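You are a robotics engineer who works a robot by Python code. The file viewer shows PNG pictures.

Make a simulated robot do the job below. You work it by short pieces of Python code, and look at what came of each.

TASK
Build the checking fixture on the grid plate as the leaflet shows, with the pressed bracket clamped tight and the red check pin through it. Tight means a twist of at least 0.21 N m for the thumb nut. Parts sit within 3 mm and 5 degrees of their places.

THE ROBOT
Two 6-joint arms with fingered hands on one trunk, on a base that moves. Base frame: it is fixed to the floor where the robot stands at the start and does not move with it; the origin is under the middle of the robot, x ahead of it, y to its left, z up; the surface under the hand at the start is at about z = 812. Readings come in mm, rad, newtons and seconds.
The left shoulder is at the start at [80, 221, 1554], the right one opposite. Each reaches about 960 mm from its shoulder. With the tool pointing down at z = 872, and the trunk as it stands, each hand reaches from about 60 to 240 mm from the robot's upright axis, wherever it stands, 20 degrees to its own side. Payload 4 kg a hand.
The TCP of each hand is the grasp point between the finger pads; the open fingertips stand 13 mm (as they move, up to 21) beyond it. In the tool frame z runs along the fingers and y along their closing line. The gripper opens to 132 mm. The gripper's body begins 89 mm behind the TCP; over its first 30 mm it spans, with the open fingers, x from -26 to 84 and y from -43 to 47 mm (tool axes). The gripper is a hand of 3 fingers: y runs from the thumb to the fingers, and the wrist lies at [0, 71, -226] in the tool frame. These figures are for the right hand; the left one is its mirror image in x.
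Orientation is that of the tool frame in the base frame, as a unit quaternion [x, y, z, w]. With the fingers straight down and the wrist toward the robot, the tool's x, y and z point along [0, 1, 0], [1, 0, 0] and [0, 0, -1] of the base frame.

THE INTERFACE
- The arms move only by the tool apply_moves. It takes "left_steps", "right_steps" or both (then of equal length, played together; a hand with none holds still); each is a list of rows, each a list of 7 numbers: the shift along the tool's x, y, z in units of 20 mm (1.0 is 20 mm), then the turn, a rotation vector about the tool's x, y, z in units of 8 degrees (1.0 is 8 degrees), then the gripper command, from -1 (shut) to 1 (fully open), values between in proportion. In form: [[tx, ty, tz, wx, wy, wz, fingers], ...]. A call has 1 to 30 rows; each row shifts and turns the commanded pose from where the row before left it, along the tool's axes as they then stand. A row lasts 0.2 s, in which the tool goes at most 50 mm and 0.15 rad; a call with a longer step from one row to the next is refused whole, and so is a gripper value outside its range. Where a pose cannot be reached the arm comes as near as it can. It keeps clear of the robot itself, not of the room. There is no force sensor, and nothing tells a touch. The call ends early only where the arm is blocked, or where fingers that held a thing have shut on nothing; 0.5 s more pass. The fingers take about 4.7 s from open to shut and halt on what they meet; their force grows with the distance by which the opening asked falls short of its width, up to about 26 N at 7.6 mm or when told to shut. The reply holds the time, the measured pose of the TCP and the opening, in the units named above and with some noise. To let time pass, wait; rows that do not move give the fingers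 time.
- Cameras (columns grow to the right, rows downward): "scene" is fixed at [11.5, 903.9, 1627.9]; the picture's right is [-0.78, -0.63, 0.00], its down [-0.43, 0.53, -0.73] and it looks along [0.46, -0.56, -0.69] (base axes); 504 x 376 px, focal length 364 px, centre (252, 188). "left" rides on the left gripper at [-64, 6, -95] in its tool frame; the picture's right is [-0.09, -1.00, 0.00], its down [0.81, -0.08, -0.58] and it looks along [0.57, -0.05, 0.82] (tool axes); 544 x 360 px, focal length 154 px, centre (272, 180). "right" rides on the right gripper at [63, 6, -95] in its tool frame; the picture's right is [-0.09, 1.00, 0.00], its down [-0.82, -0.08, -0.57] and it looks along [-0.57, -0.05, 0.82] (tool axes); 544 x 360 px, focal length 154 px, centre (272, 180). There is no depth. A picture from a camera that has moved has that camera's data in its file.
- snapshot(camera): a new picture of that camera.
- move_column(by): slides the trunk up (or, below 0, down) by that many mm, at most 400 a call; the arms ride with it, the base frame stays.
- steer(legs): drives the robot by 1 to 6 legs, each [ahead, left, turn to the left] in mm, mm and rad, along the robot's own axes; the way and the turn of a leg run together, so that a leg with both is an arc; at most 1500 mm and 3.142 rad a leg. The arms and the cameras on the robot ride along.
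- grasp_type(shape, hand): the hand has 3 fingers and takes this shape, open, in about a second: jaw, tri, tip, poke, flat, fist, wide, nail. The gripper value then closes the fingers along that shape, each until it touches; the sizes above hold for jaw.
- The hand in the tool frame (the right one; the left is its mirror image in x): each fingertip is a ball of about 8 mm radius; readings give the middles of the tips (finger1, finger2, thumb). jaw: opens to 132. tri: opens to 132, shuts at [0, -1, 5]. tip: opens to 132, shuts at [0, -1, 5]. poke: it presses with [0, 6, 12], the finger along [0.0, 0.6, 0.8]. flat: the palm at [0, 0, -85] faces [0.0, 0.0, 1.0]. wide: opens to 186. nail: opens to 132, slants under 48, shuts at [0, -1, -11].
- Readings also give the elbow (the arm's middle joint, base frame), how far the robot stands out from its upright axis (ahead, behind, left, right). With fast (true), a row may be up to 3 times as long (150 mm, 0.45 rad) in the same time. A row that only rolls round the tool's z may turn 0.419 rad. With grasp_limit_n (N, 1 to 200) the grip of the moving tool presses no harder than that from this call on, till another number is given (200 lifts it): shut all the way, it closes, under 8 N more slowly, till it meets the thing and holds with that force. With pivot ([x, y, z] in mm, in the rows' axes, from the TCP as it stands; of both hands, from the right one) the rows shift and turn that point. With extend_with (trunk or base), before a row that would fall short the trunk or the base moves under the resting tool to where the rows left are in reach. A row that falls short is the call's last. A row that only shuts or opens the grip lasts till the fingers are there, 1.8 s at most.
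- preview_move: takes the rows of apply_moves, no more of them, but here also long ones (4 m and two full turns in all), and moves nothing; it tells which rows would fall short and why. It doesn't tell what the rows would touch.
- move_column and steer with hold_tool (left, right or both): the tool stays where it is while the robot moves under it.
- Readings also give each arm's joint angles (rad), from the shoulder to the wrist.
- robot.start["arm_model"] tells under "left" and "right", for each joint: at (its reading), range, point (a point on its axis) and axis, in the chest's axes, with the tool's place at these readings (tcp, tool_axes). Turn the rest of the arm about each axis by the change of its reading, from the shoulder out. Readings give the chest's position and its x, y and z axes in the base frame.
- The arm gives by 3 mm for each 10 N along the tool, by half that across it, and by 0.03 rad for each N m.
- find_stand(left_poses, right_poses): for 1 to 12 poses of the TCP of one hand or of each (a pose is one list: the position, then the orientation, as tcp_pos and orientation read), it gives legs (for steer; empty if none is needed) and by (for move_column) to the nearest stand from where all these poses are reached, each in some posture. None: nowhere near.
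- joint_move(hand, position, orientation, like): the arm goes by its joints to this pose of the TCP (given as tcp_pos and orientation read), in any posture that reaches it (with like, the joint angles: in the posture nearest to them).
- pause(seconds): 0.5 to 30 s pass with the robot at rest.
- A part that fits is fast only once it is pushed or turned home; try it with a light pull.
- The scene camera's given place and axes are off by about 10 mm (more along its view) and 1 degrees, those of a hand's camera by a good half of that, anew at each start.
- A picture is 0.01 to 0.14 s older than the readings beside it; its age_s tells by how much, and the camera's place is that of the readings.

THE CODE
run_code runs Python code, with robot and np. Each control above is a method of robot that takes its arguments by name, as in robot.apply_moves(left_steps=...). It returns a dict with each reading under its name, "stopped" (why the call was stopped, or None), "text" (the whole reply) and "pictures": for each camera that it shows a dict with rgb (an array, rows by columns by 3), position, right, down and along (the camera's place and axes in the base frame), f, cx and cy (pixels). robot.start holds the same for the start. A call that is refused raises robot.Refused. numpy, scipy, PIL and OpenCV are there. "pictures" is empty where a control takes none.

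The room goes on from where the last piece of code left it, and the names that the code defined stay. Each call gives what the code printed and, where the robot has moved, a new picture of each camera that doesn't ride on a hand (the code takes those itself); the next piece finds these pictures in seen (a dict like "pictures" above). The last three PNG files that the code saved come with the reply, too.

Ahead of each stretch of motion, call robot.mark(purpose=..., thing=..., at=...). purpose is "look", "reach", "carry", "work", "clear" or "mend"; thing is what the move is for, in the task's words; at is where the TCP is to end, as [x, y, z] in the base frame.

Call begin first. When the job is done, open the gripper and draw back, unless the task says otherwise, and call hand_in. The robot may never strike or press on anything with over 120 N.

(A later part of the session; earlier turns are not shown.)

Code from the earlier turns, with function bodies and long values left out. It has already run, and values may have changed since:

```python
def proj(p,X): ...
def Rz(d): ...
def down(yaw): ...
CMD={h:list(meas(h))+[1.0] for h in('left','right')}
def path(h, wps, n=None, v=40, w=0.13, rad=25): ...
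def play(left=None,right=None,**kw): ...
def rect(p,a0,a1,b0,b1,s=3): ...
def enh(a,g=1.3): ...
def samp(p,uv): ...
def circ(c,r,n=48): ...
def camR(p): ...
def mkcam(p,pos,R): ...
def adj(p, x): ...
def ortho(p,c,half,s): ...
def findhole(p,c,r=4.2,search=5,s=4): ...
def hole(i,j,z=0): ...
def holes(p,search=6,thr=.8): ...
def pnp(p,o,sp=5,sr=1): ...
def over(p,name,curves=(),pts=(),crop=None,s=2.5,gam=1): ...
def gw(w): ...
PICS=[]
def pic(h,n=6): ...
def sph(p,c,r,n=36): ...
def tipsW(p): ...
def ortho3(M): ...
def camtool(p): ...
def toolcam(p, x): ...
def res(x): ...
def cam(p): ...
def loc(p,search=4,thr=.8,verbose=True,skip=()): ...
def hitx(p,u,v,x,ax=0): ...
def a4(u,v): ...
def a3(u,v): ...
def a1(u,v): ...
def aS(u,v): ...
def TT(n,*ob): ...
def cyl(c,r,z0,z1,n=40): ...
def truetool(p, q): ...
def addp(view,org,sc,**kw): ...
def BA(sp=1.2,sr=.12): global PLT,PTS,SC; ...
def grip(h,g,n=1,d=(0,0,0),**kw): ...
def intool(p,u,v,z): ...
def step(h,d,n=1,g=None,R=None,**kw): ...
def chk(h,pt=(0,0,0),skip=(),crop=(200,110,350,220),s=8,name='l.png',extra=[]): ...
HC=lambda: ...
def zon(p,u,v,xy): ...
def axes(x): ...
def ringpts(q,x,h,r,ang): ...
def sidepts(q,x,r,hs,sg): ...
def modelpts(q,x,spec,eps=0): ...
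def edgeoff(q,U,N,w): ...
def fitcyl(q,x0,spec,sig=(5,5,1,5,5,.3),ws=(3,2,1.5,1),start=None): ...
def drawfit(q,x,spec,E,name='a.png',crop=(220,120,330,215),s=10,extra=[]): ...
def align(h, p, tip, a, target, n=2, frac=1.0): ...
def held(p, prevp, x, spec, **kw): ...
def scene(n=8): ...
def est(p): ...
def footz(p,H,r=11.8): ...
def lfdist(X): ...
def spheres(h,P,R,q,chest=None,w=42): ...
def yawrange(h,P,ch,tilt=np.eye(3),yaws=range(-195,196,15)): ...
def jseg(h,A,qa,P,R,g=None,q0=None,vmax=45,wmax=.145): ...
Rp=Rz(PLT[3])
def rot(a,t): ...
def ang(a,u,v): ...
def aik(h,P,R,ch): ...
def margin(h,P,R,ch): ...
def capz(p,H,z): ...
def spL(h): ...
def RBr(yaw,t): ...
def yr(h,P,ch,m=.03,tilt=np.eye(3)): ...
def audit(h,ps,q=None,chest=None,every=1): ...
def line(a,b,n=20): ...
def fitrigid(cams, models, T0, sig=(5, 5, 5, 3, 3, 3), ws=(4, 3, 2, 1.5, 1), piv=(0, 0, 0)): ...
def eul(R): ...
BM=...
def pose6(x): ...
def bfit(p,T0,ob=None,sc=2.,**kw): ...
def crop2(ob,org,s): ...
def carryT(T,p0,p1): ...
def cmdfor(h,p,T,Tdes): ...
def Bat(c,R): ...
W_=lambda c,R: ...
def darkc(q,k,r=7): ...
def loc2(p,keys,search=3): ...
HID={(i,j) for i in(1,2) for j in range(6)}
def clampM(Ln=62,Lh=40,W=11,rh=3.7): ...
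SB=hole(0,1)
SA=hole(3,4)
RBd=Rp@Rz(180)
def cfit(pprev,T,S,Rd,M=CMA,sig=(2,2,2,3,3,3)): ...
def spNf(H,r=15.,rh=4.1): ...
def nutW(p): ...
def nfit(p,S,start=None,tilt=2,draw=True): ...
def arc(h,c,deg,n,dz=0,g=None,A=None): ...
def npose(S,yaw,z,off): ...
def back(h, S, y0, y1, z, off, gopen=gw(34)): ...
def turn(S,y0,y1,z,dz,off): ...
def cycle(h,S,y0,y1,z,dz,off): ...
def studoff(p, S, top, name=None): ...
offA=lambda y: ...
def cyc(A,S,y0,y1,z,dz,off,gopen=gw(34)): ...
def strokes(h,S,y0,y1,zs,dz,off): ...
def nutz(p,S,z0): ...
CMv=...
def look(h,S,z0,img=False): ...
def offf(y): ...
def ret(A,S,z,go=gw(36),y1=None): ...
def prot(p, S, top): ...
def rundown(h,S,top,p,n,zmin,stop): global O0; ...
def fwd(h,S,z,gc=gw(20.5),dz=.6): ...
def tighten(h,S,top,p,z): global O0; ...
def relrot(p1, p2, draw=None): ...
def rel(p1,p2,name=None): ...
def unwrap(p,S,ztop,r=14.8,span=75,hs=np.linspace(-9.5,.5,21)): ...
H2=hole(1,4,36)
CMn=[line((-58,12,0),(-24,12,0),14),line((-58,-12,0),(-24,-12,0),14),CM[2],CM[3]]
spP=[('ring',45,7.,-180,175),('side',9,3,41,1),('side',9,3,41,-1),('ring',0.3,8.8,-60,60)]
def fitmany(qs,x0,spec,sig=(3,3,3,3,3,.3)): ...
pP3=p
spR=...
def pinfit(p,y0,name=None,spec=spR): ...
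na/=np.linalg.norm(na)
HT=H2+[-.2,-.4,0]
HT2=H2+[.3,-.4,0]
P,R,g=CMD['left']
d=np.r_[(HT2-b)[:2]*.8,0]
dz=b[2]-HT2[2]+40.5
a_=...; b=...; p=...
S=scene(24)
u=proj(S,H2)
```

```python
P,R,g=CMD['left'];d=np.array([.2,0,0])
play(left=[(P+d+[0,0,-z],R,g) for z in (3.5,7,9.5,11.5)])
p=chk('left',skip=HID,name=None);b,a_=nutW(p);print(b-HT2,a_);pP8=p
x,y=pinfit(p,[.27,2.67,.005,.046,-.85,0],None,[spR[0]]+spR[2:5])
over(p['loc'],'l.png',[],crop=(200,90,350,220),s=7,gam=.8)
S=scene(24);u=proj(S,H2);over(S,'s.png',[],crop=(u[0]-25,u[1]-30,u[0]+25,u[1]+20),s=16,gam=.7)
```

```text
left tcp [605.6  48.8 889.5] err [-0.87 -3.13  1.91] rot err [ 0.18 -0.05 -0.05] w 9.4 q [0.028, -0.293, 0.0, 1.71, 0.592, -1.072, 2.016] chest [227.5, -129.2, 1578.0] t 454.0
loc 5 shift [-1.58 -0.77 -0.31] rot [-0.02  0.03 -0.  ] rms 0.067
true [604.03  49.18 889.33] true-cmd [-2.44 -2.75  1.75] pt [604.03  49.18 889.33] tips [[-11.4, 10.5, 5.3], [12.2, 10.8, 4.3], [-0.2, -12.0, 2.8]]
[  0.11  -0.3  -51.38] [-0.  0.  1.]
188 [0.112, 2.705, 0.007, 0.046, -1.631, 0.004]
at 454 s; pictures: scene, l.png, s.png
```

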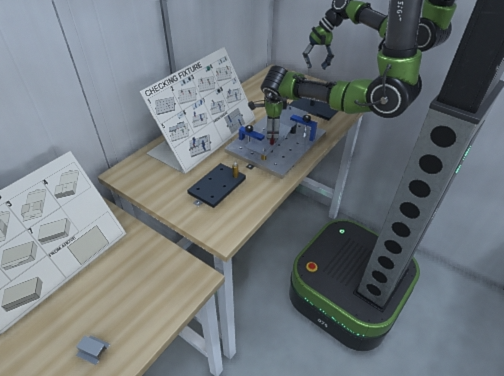

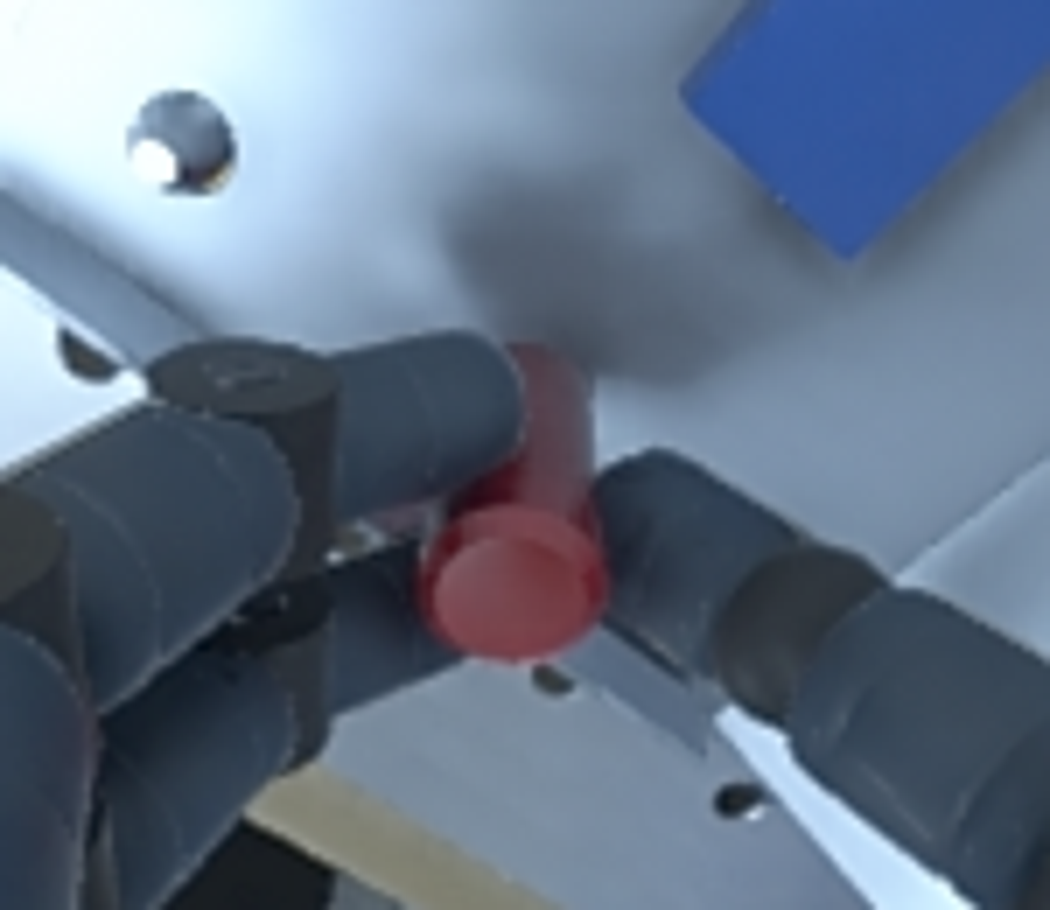

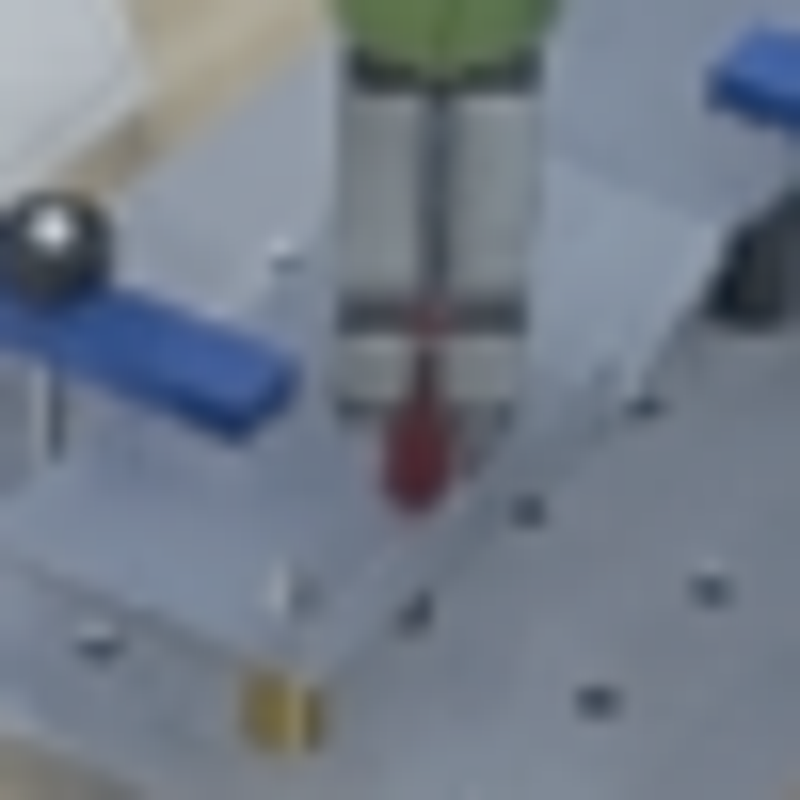

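```python
robot.mark(purpose='work',thing='red check pin',at=[float(v) for v in CMD['left'][0]+[0,0,-2.2]])
step('left',[0,0,-2.2],1)
p=chk('left',skip=HID,name=None);b,a_=nutW(p);print(b-HT2,a_);pP9=p
x,y=pinfit(p,[.27,2.67,.005,.046,-2,0],None,[spR[0]]+spR[2:5]);print(axes(x)[0]-H2)
over(p['loc'],'l.png',[],crop=(200,90,350,220),s=7,gam=.8)
P=CMD['left'][0]
psL=path('left',[(P+[0,0,50],down(128),gw(32),22),((600,130,985),down(140),gw(36)),((575,270,1010),down(160),gw(44))]);audit('left',psL,every=2)
```

```text
left tcp [606.2  49.1 889.4] err [-0.27 -2.83  4.01] rot err [ 0.18 -0.05 -0.05] w 9.9 q [0.028, -0.29, 0.0, 1.707, 0.592, -1.068, 2.014] chest [226.2, -129.6, 1578.2] t 454.4
loc 5 shift [-1.46 -0.67 -0.17] rot [-0.04  0.01  0.  ] rms 0.086
true [604.41  49.08 888.94] true-cmd [-2.07 -2.85  3.56] pt [604.41  49.08 888.94] tips [[-11.8, 9.5, 3.4], [12.2, 10.8, 4.3], [-0.2, -12.0, 2.8]]
[  0.53  -0.4  -51.77] [-0.  0.  1.]
189 [-0.034, 2.971, 0.026, 0.047, -2.165, 0.003]
[ 1.32  0.11 -0.94]
0 [606.  52. 905.] tilt 1 [ 0.06 -0.29  1.75  0.61 -1.12  2.  ] e 0.0 leaf 183 zmin 891 ymin -6
2 [605.  67. 945.] tilt 0 [ 0.13 -0.33  1.89  0.62 -1.2   2.03] e 0.0 leaf 198 zmin 931 ymin 3
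4 [600. 129. 984.] tilt 0 [ 0.35 -0.34  2.01  0.61 -1.32  2.06] e 0.0 leaf 214 zmin 970 ymin -15
6 [588. 199. 997.] tilt 0 [ 0.59 -0.31  2.03  0.62 -1.4   2.03] e 0.0 leaf 222 zmin 983 ymin -28
8 [ 575.  270. 1010.] tilt 0 [ 0.79 -0.24  2.01  0.63 -1.46  2.03] e 0.0 leaf 230 zmin 996 ymin -23
at 454 s; pictures: scene, l.png
```

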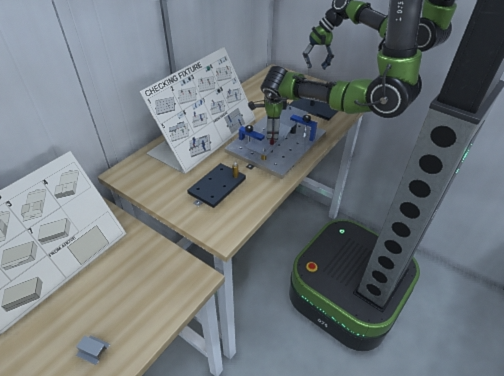

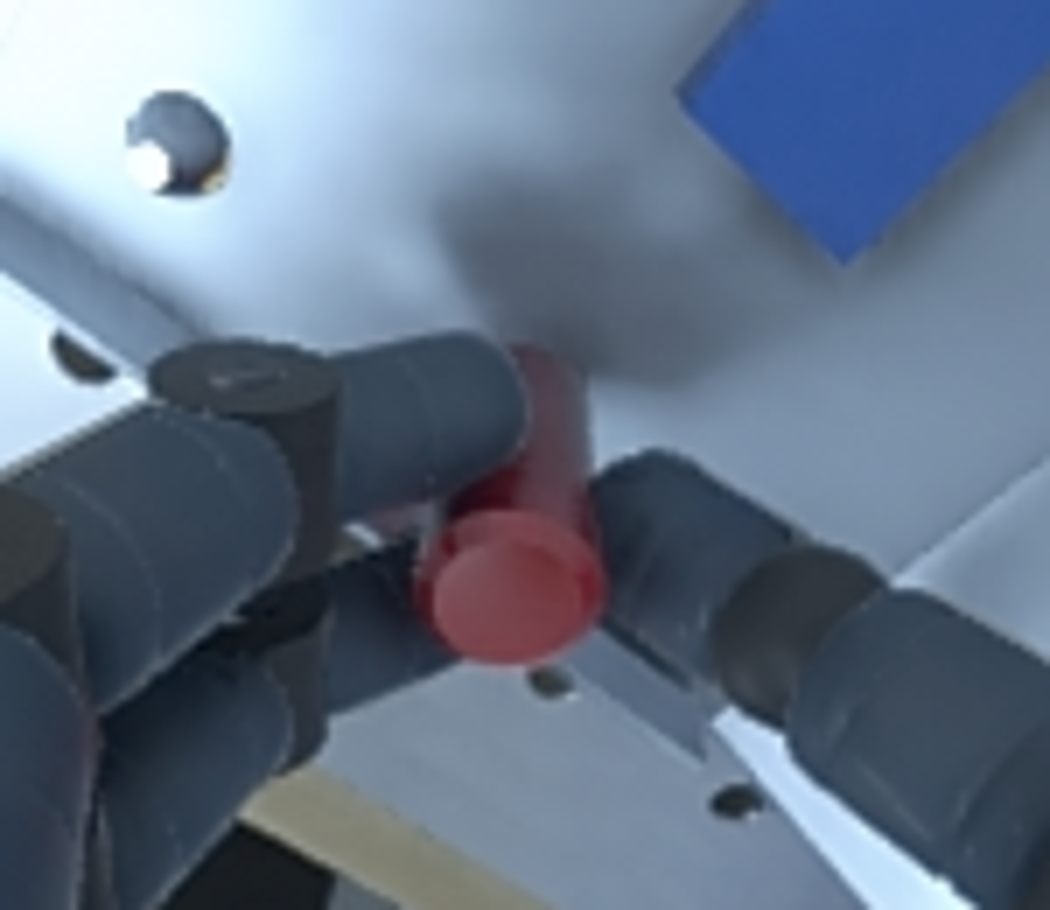

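```python
robot.mark(purpose='clear',thing='red check pin',at=[575,270,1010])
P,R,g=CMD['left'];P1=P+[0,0,2]
ps=[(P1,R,gw(30)),(P1,R,gw(32)),(P1+[0,0,14],R,gw(32)),(P1+[0,0,42],R,gw(32))]
sv=list(CMD['left']);CMD['left']=list(ps[-1]);ps+=path('left',[((602,75,965),down(134),gw(50))]);CMD['left']=sv
play(left=ps,grasp_limit_n=200)
p=chk('left',skip=HID,crop=None,s=2,name=None);pF=p;q=p['loc']
over(q,'l0.png',[],s=2,gam=.7)
x,E=fitcyl(q,np.r_[H2+[0,0,-.8],0,0],spP,sig=(2,2,2,2,2,.01));print('pin',x[:3]-H2,x[3:5])
T,E=fitrigid([q],[CMv],(SA+[0,0,46.5],Rp),sig=(1,1,1,.3,.3,4),ws=(3,2,1.5,1));print('clamp A',T[0]-SA,eul(T[1]@Rp.T));TfA=T
T,E=fitrigid([q],[CMn],(SB+[.6,-.3,71.7],RBd@Rz(3.3)),sig=(.6,.6,.6,.2,.2,4),ws=(2,1.5,1));print('clamp B',T[0]-SB,eul(T[1]@RBd.T));TfB=T
for i in (172,178):
    T,E=fitrigid([PICS[i]['loc']],[[line((-58,12,0),(-24,12,0),14),line((20,12,0),(36,12,0),6),line((-60,10,0),(-60,-4,0),6)]],(SB+[.6,-.3,71.7],RBd@Rz(3.3)),sig=(.6,.6,.6,.2,.2,4),ws=(2,1.5,1));print(i,T[0]-SB,eul(T[1]@RBd.T))
T,E=fitrigid([q],[[c for k,c in enumerate(BM) if k!=1]],(hole(1,5,36),Rp),sig=(2,2,1,.3,.3,1),piv=(25,-125,12.5),ws=(2,1.5,1));print('bracket',T[0]-hole(1,5,36),eul(T[1]@Rp.T))
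over(q,'l.png',[TfA[0]+c@TfA[1].T for c in CMv]+[TfB[0]+c@TfB[1].T for c in CMn],crop=(220,30,430,260),s=4.5,gam=.7)
```

```text
left tcp [599.9  73.9 966.6] err [-2.1 -1.1  1.6] rot err [ 0.45 -0.19 -0.21] w 50.0 q [0.131, -0.368, 0.0, 1.984, 0.576, -1.213, 2.114] chest [227.9, -128.1, 1579.3] t 456.7
loc 9 shift [-0.19 -0.68  0.1 ] rot [-0.03  0.04  0.04] rms 0.085
true [598.48  73.14 966.25] true-cmd [-3.52 -1.86  1.25] pt [598.48  73.14 966.25] tips [[-11.5, 33.1, 4.7], [11.3, 32.6, 4.4], [0.1, -33.5, 4.6]]
pin [-0.21 -0.67 -1.08] [-0.22 -0.24]
clamp A [-0.46 -0.31 47.45] [ 0.06 -0.09  0.45]
clamp B [ 0.97 -0.17 71.29] [-0.02 -0.03  2.52]
172 [ 0.3  -0.38 71.61] [-0.    0.01  3.46]
178 [ 0.41 -0.1  71.73] [0.   0.   3.28]
bracket [ 0.26 -0.54  0.62] [ 0.25  0.1  -0.15]
at 457 s; pictures: scene, l0.png, l.png
```

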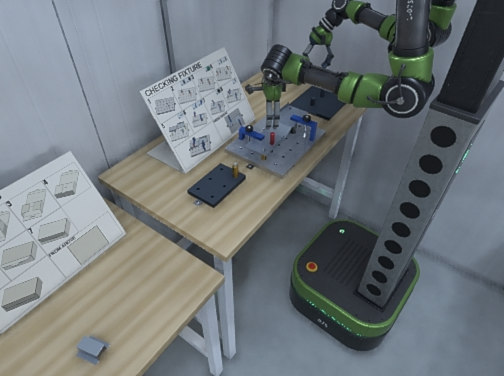

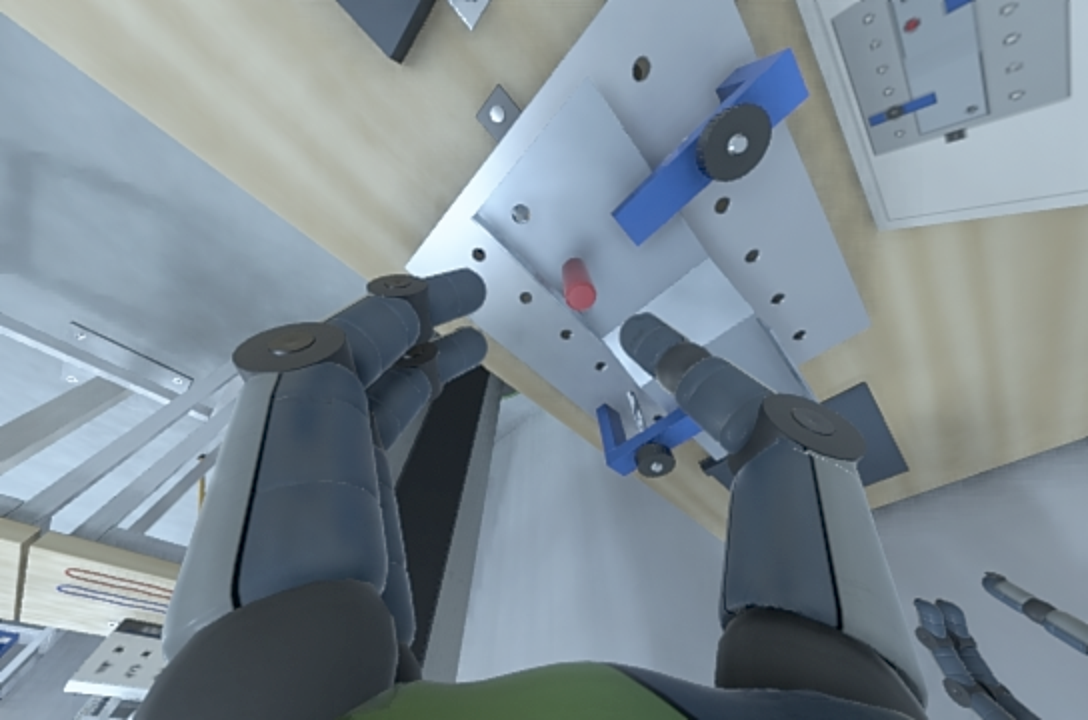

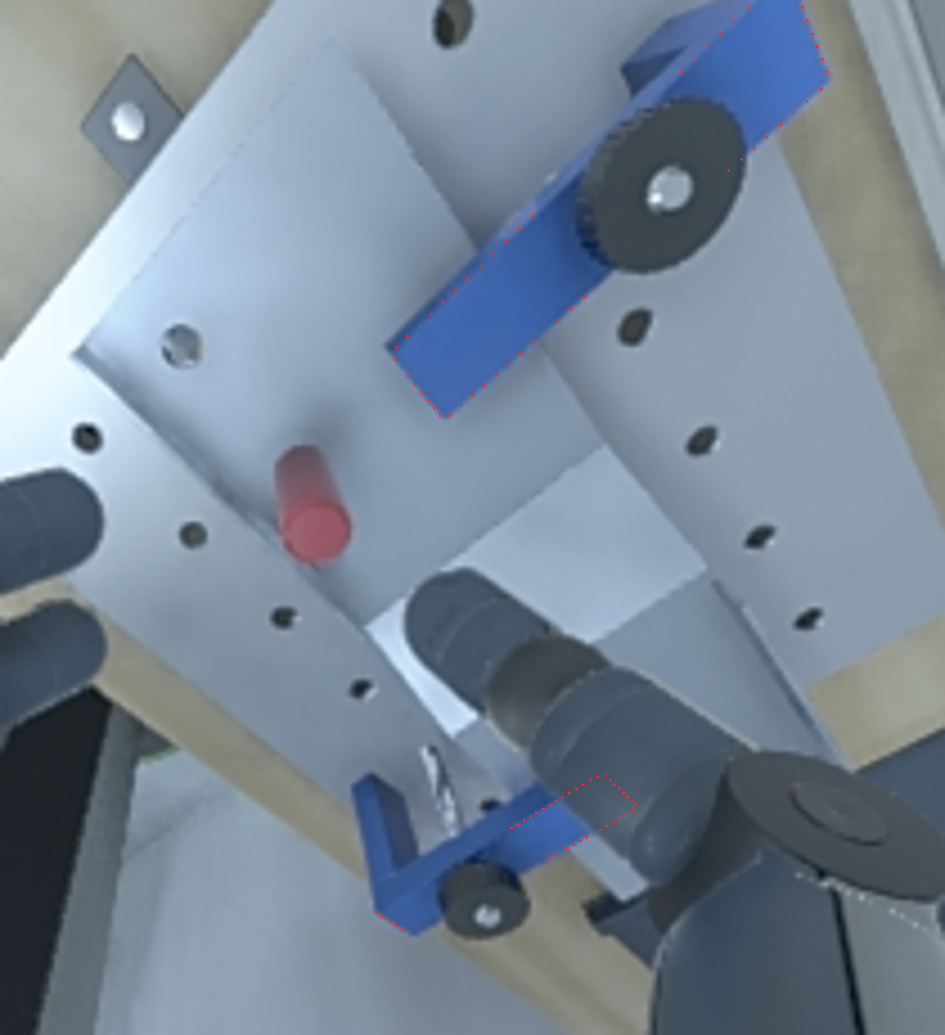

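```python
psL=path('left',[((575,270,1010),down(160),gw(90))],n=6)
P,R,g=CMD['right'];psR=[(P,R,g+(gw(90)-g)*(k+1)/6) for k in range(6)]
play(left=psL,right=psR)
p=pic('left',10);q=loc(p,skip=HID);over(q,'l.png',[],crop=(200,150,400,300),s=5.5,gam=.7)
pr=pic('right',10);over(cam(pr),'r.png',[],crop=(120,170,340,300),s=5,gam=.7)
S=scene(16);over(S,'s.png',[],crop=(170,85,350,215),s=6,gam=.8)
```

```text
left tcp [ 574.9  269.8 1013.1] err [-0.1 -0.2  3.1] rot err [ 0.22  0.29 -0.36] w 88.0 q [0.791, -0.257, 0.0, 2.037, 0.623, -1.466, 2.035] chest [227.6, -128.1, 1577.8] t 458.4
right tcp [ 700.9 -371.1  966.3] err [ 0.9 -1.1  1.3] rot err [ 0.02 -0.26 -0.01] w 89.4 q [0.202, -0.084, 0.0, 1.74, 0.592, -1.267, 2.098] chest [227.6, -128.1, 1577.8] t 458.4
loc 6 shift [-0.51 -1.05  1.  ] rot [-0.07 -0.    0.03] rms 0.062
at 458 s; pictures: scene, l.png, r.png, s.png
```

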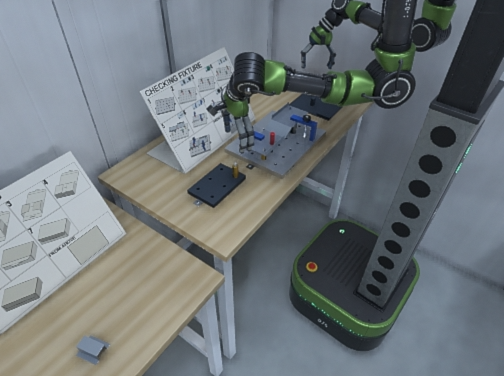

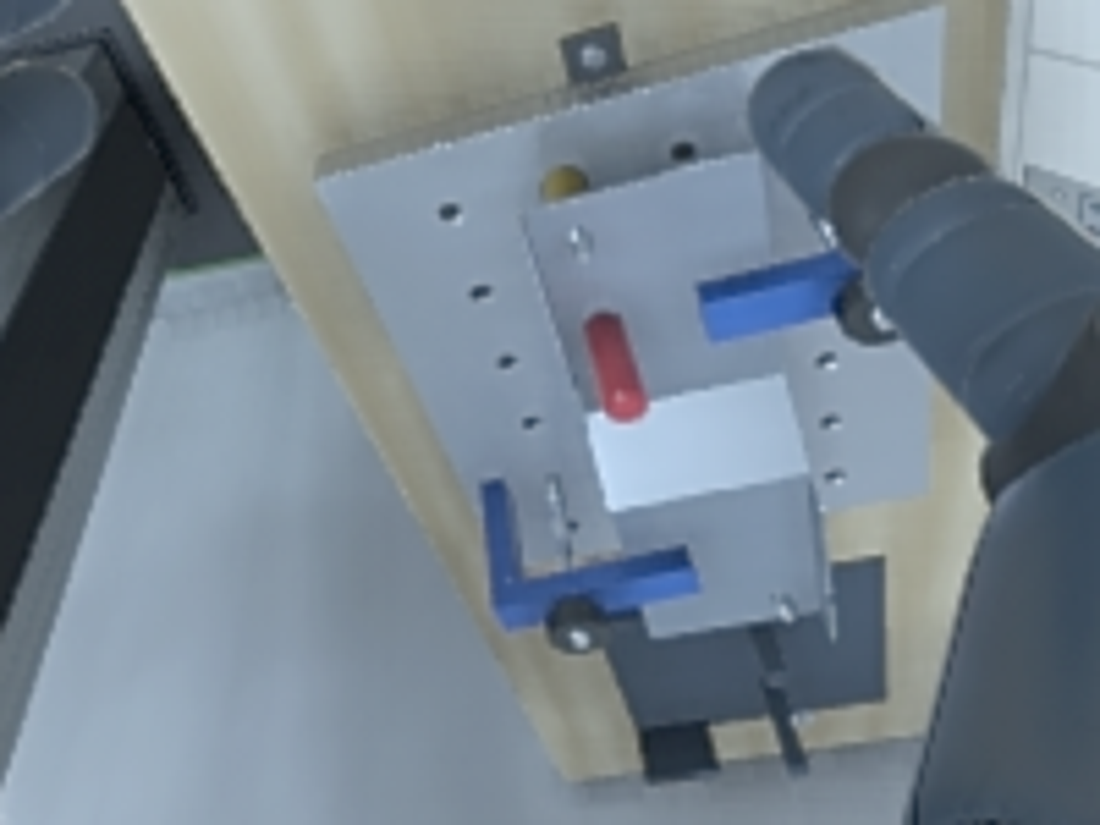

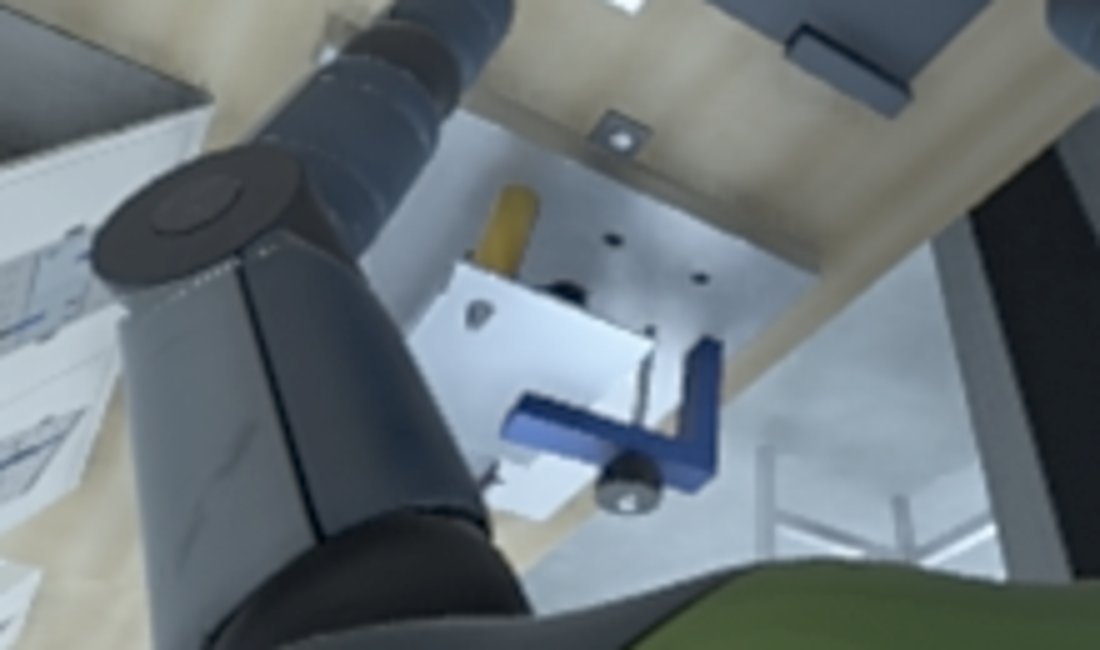

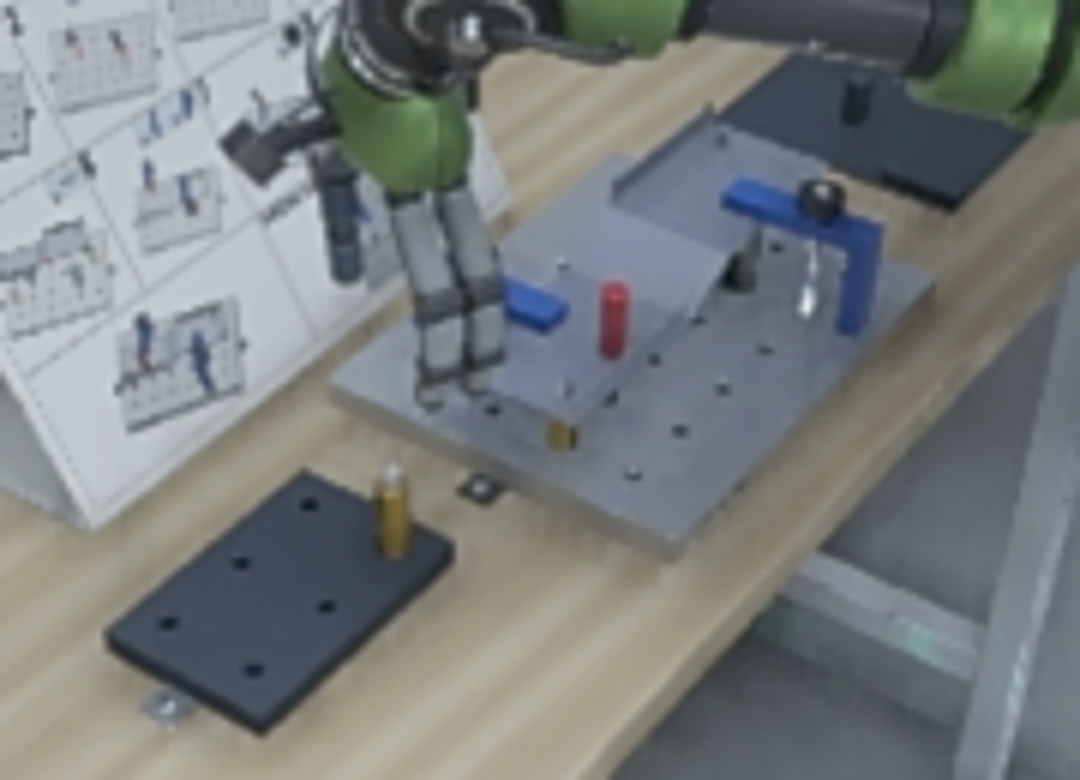

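Request:
hand_in()

```text
Handed in.
```

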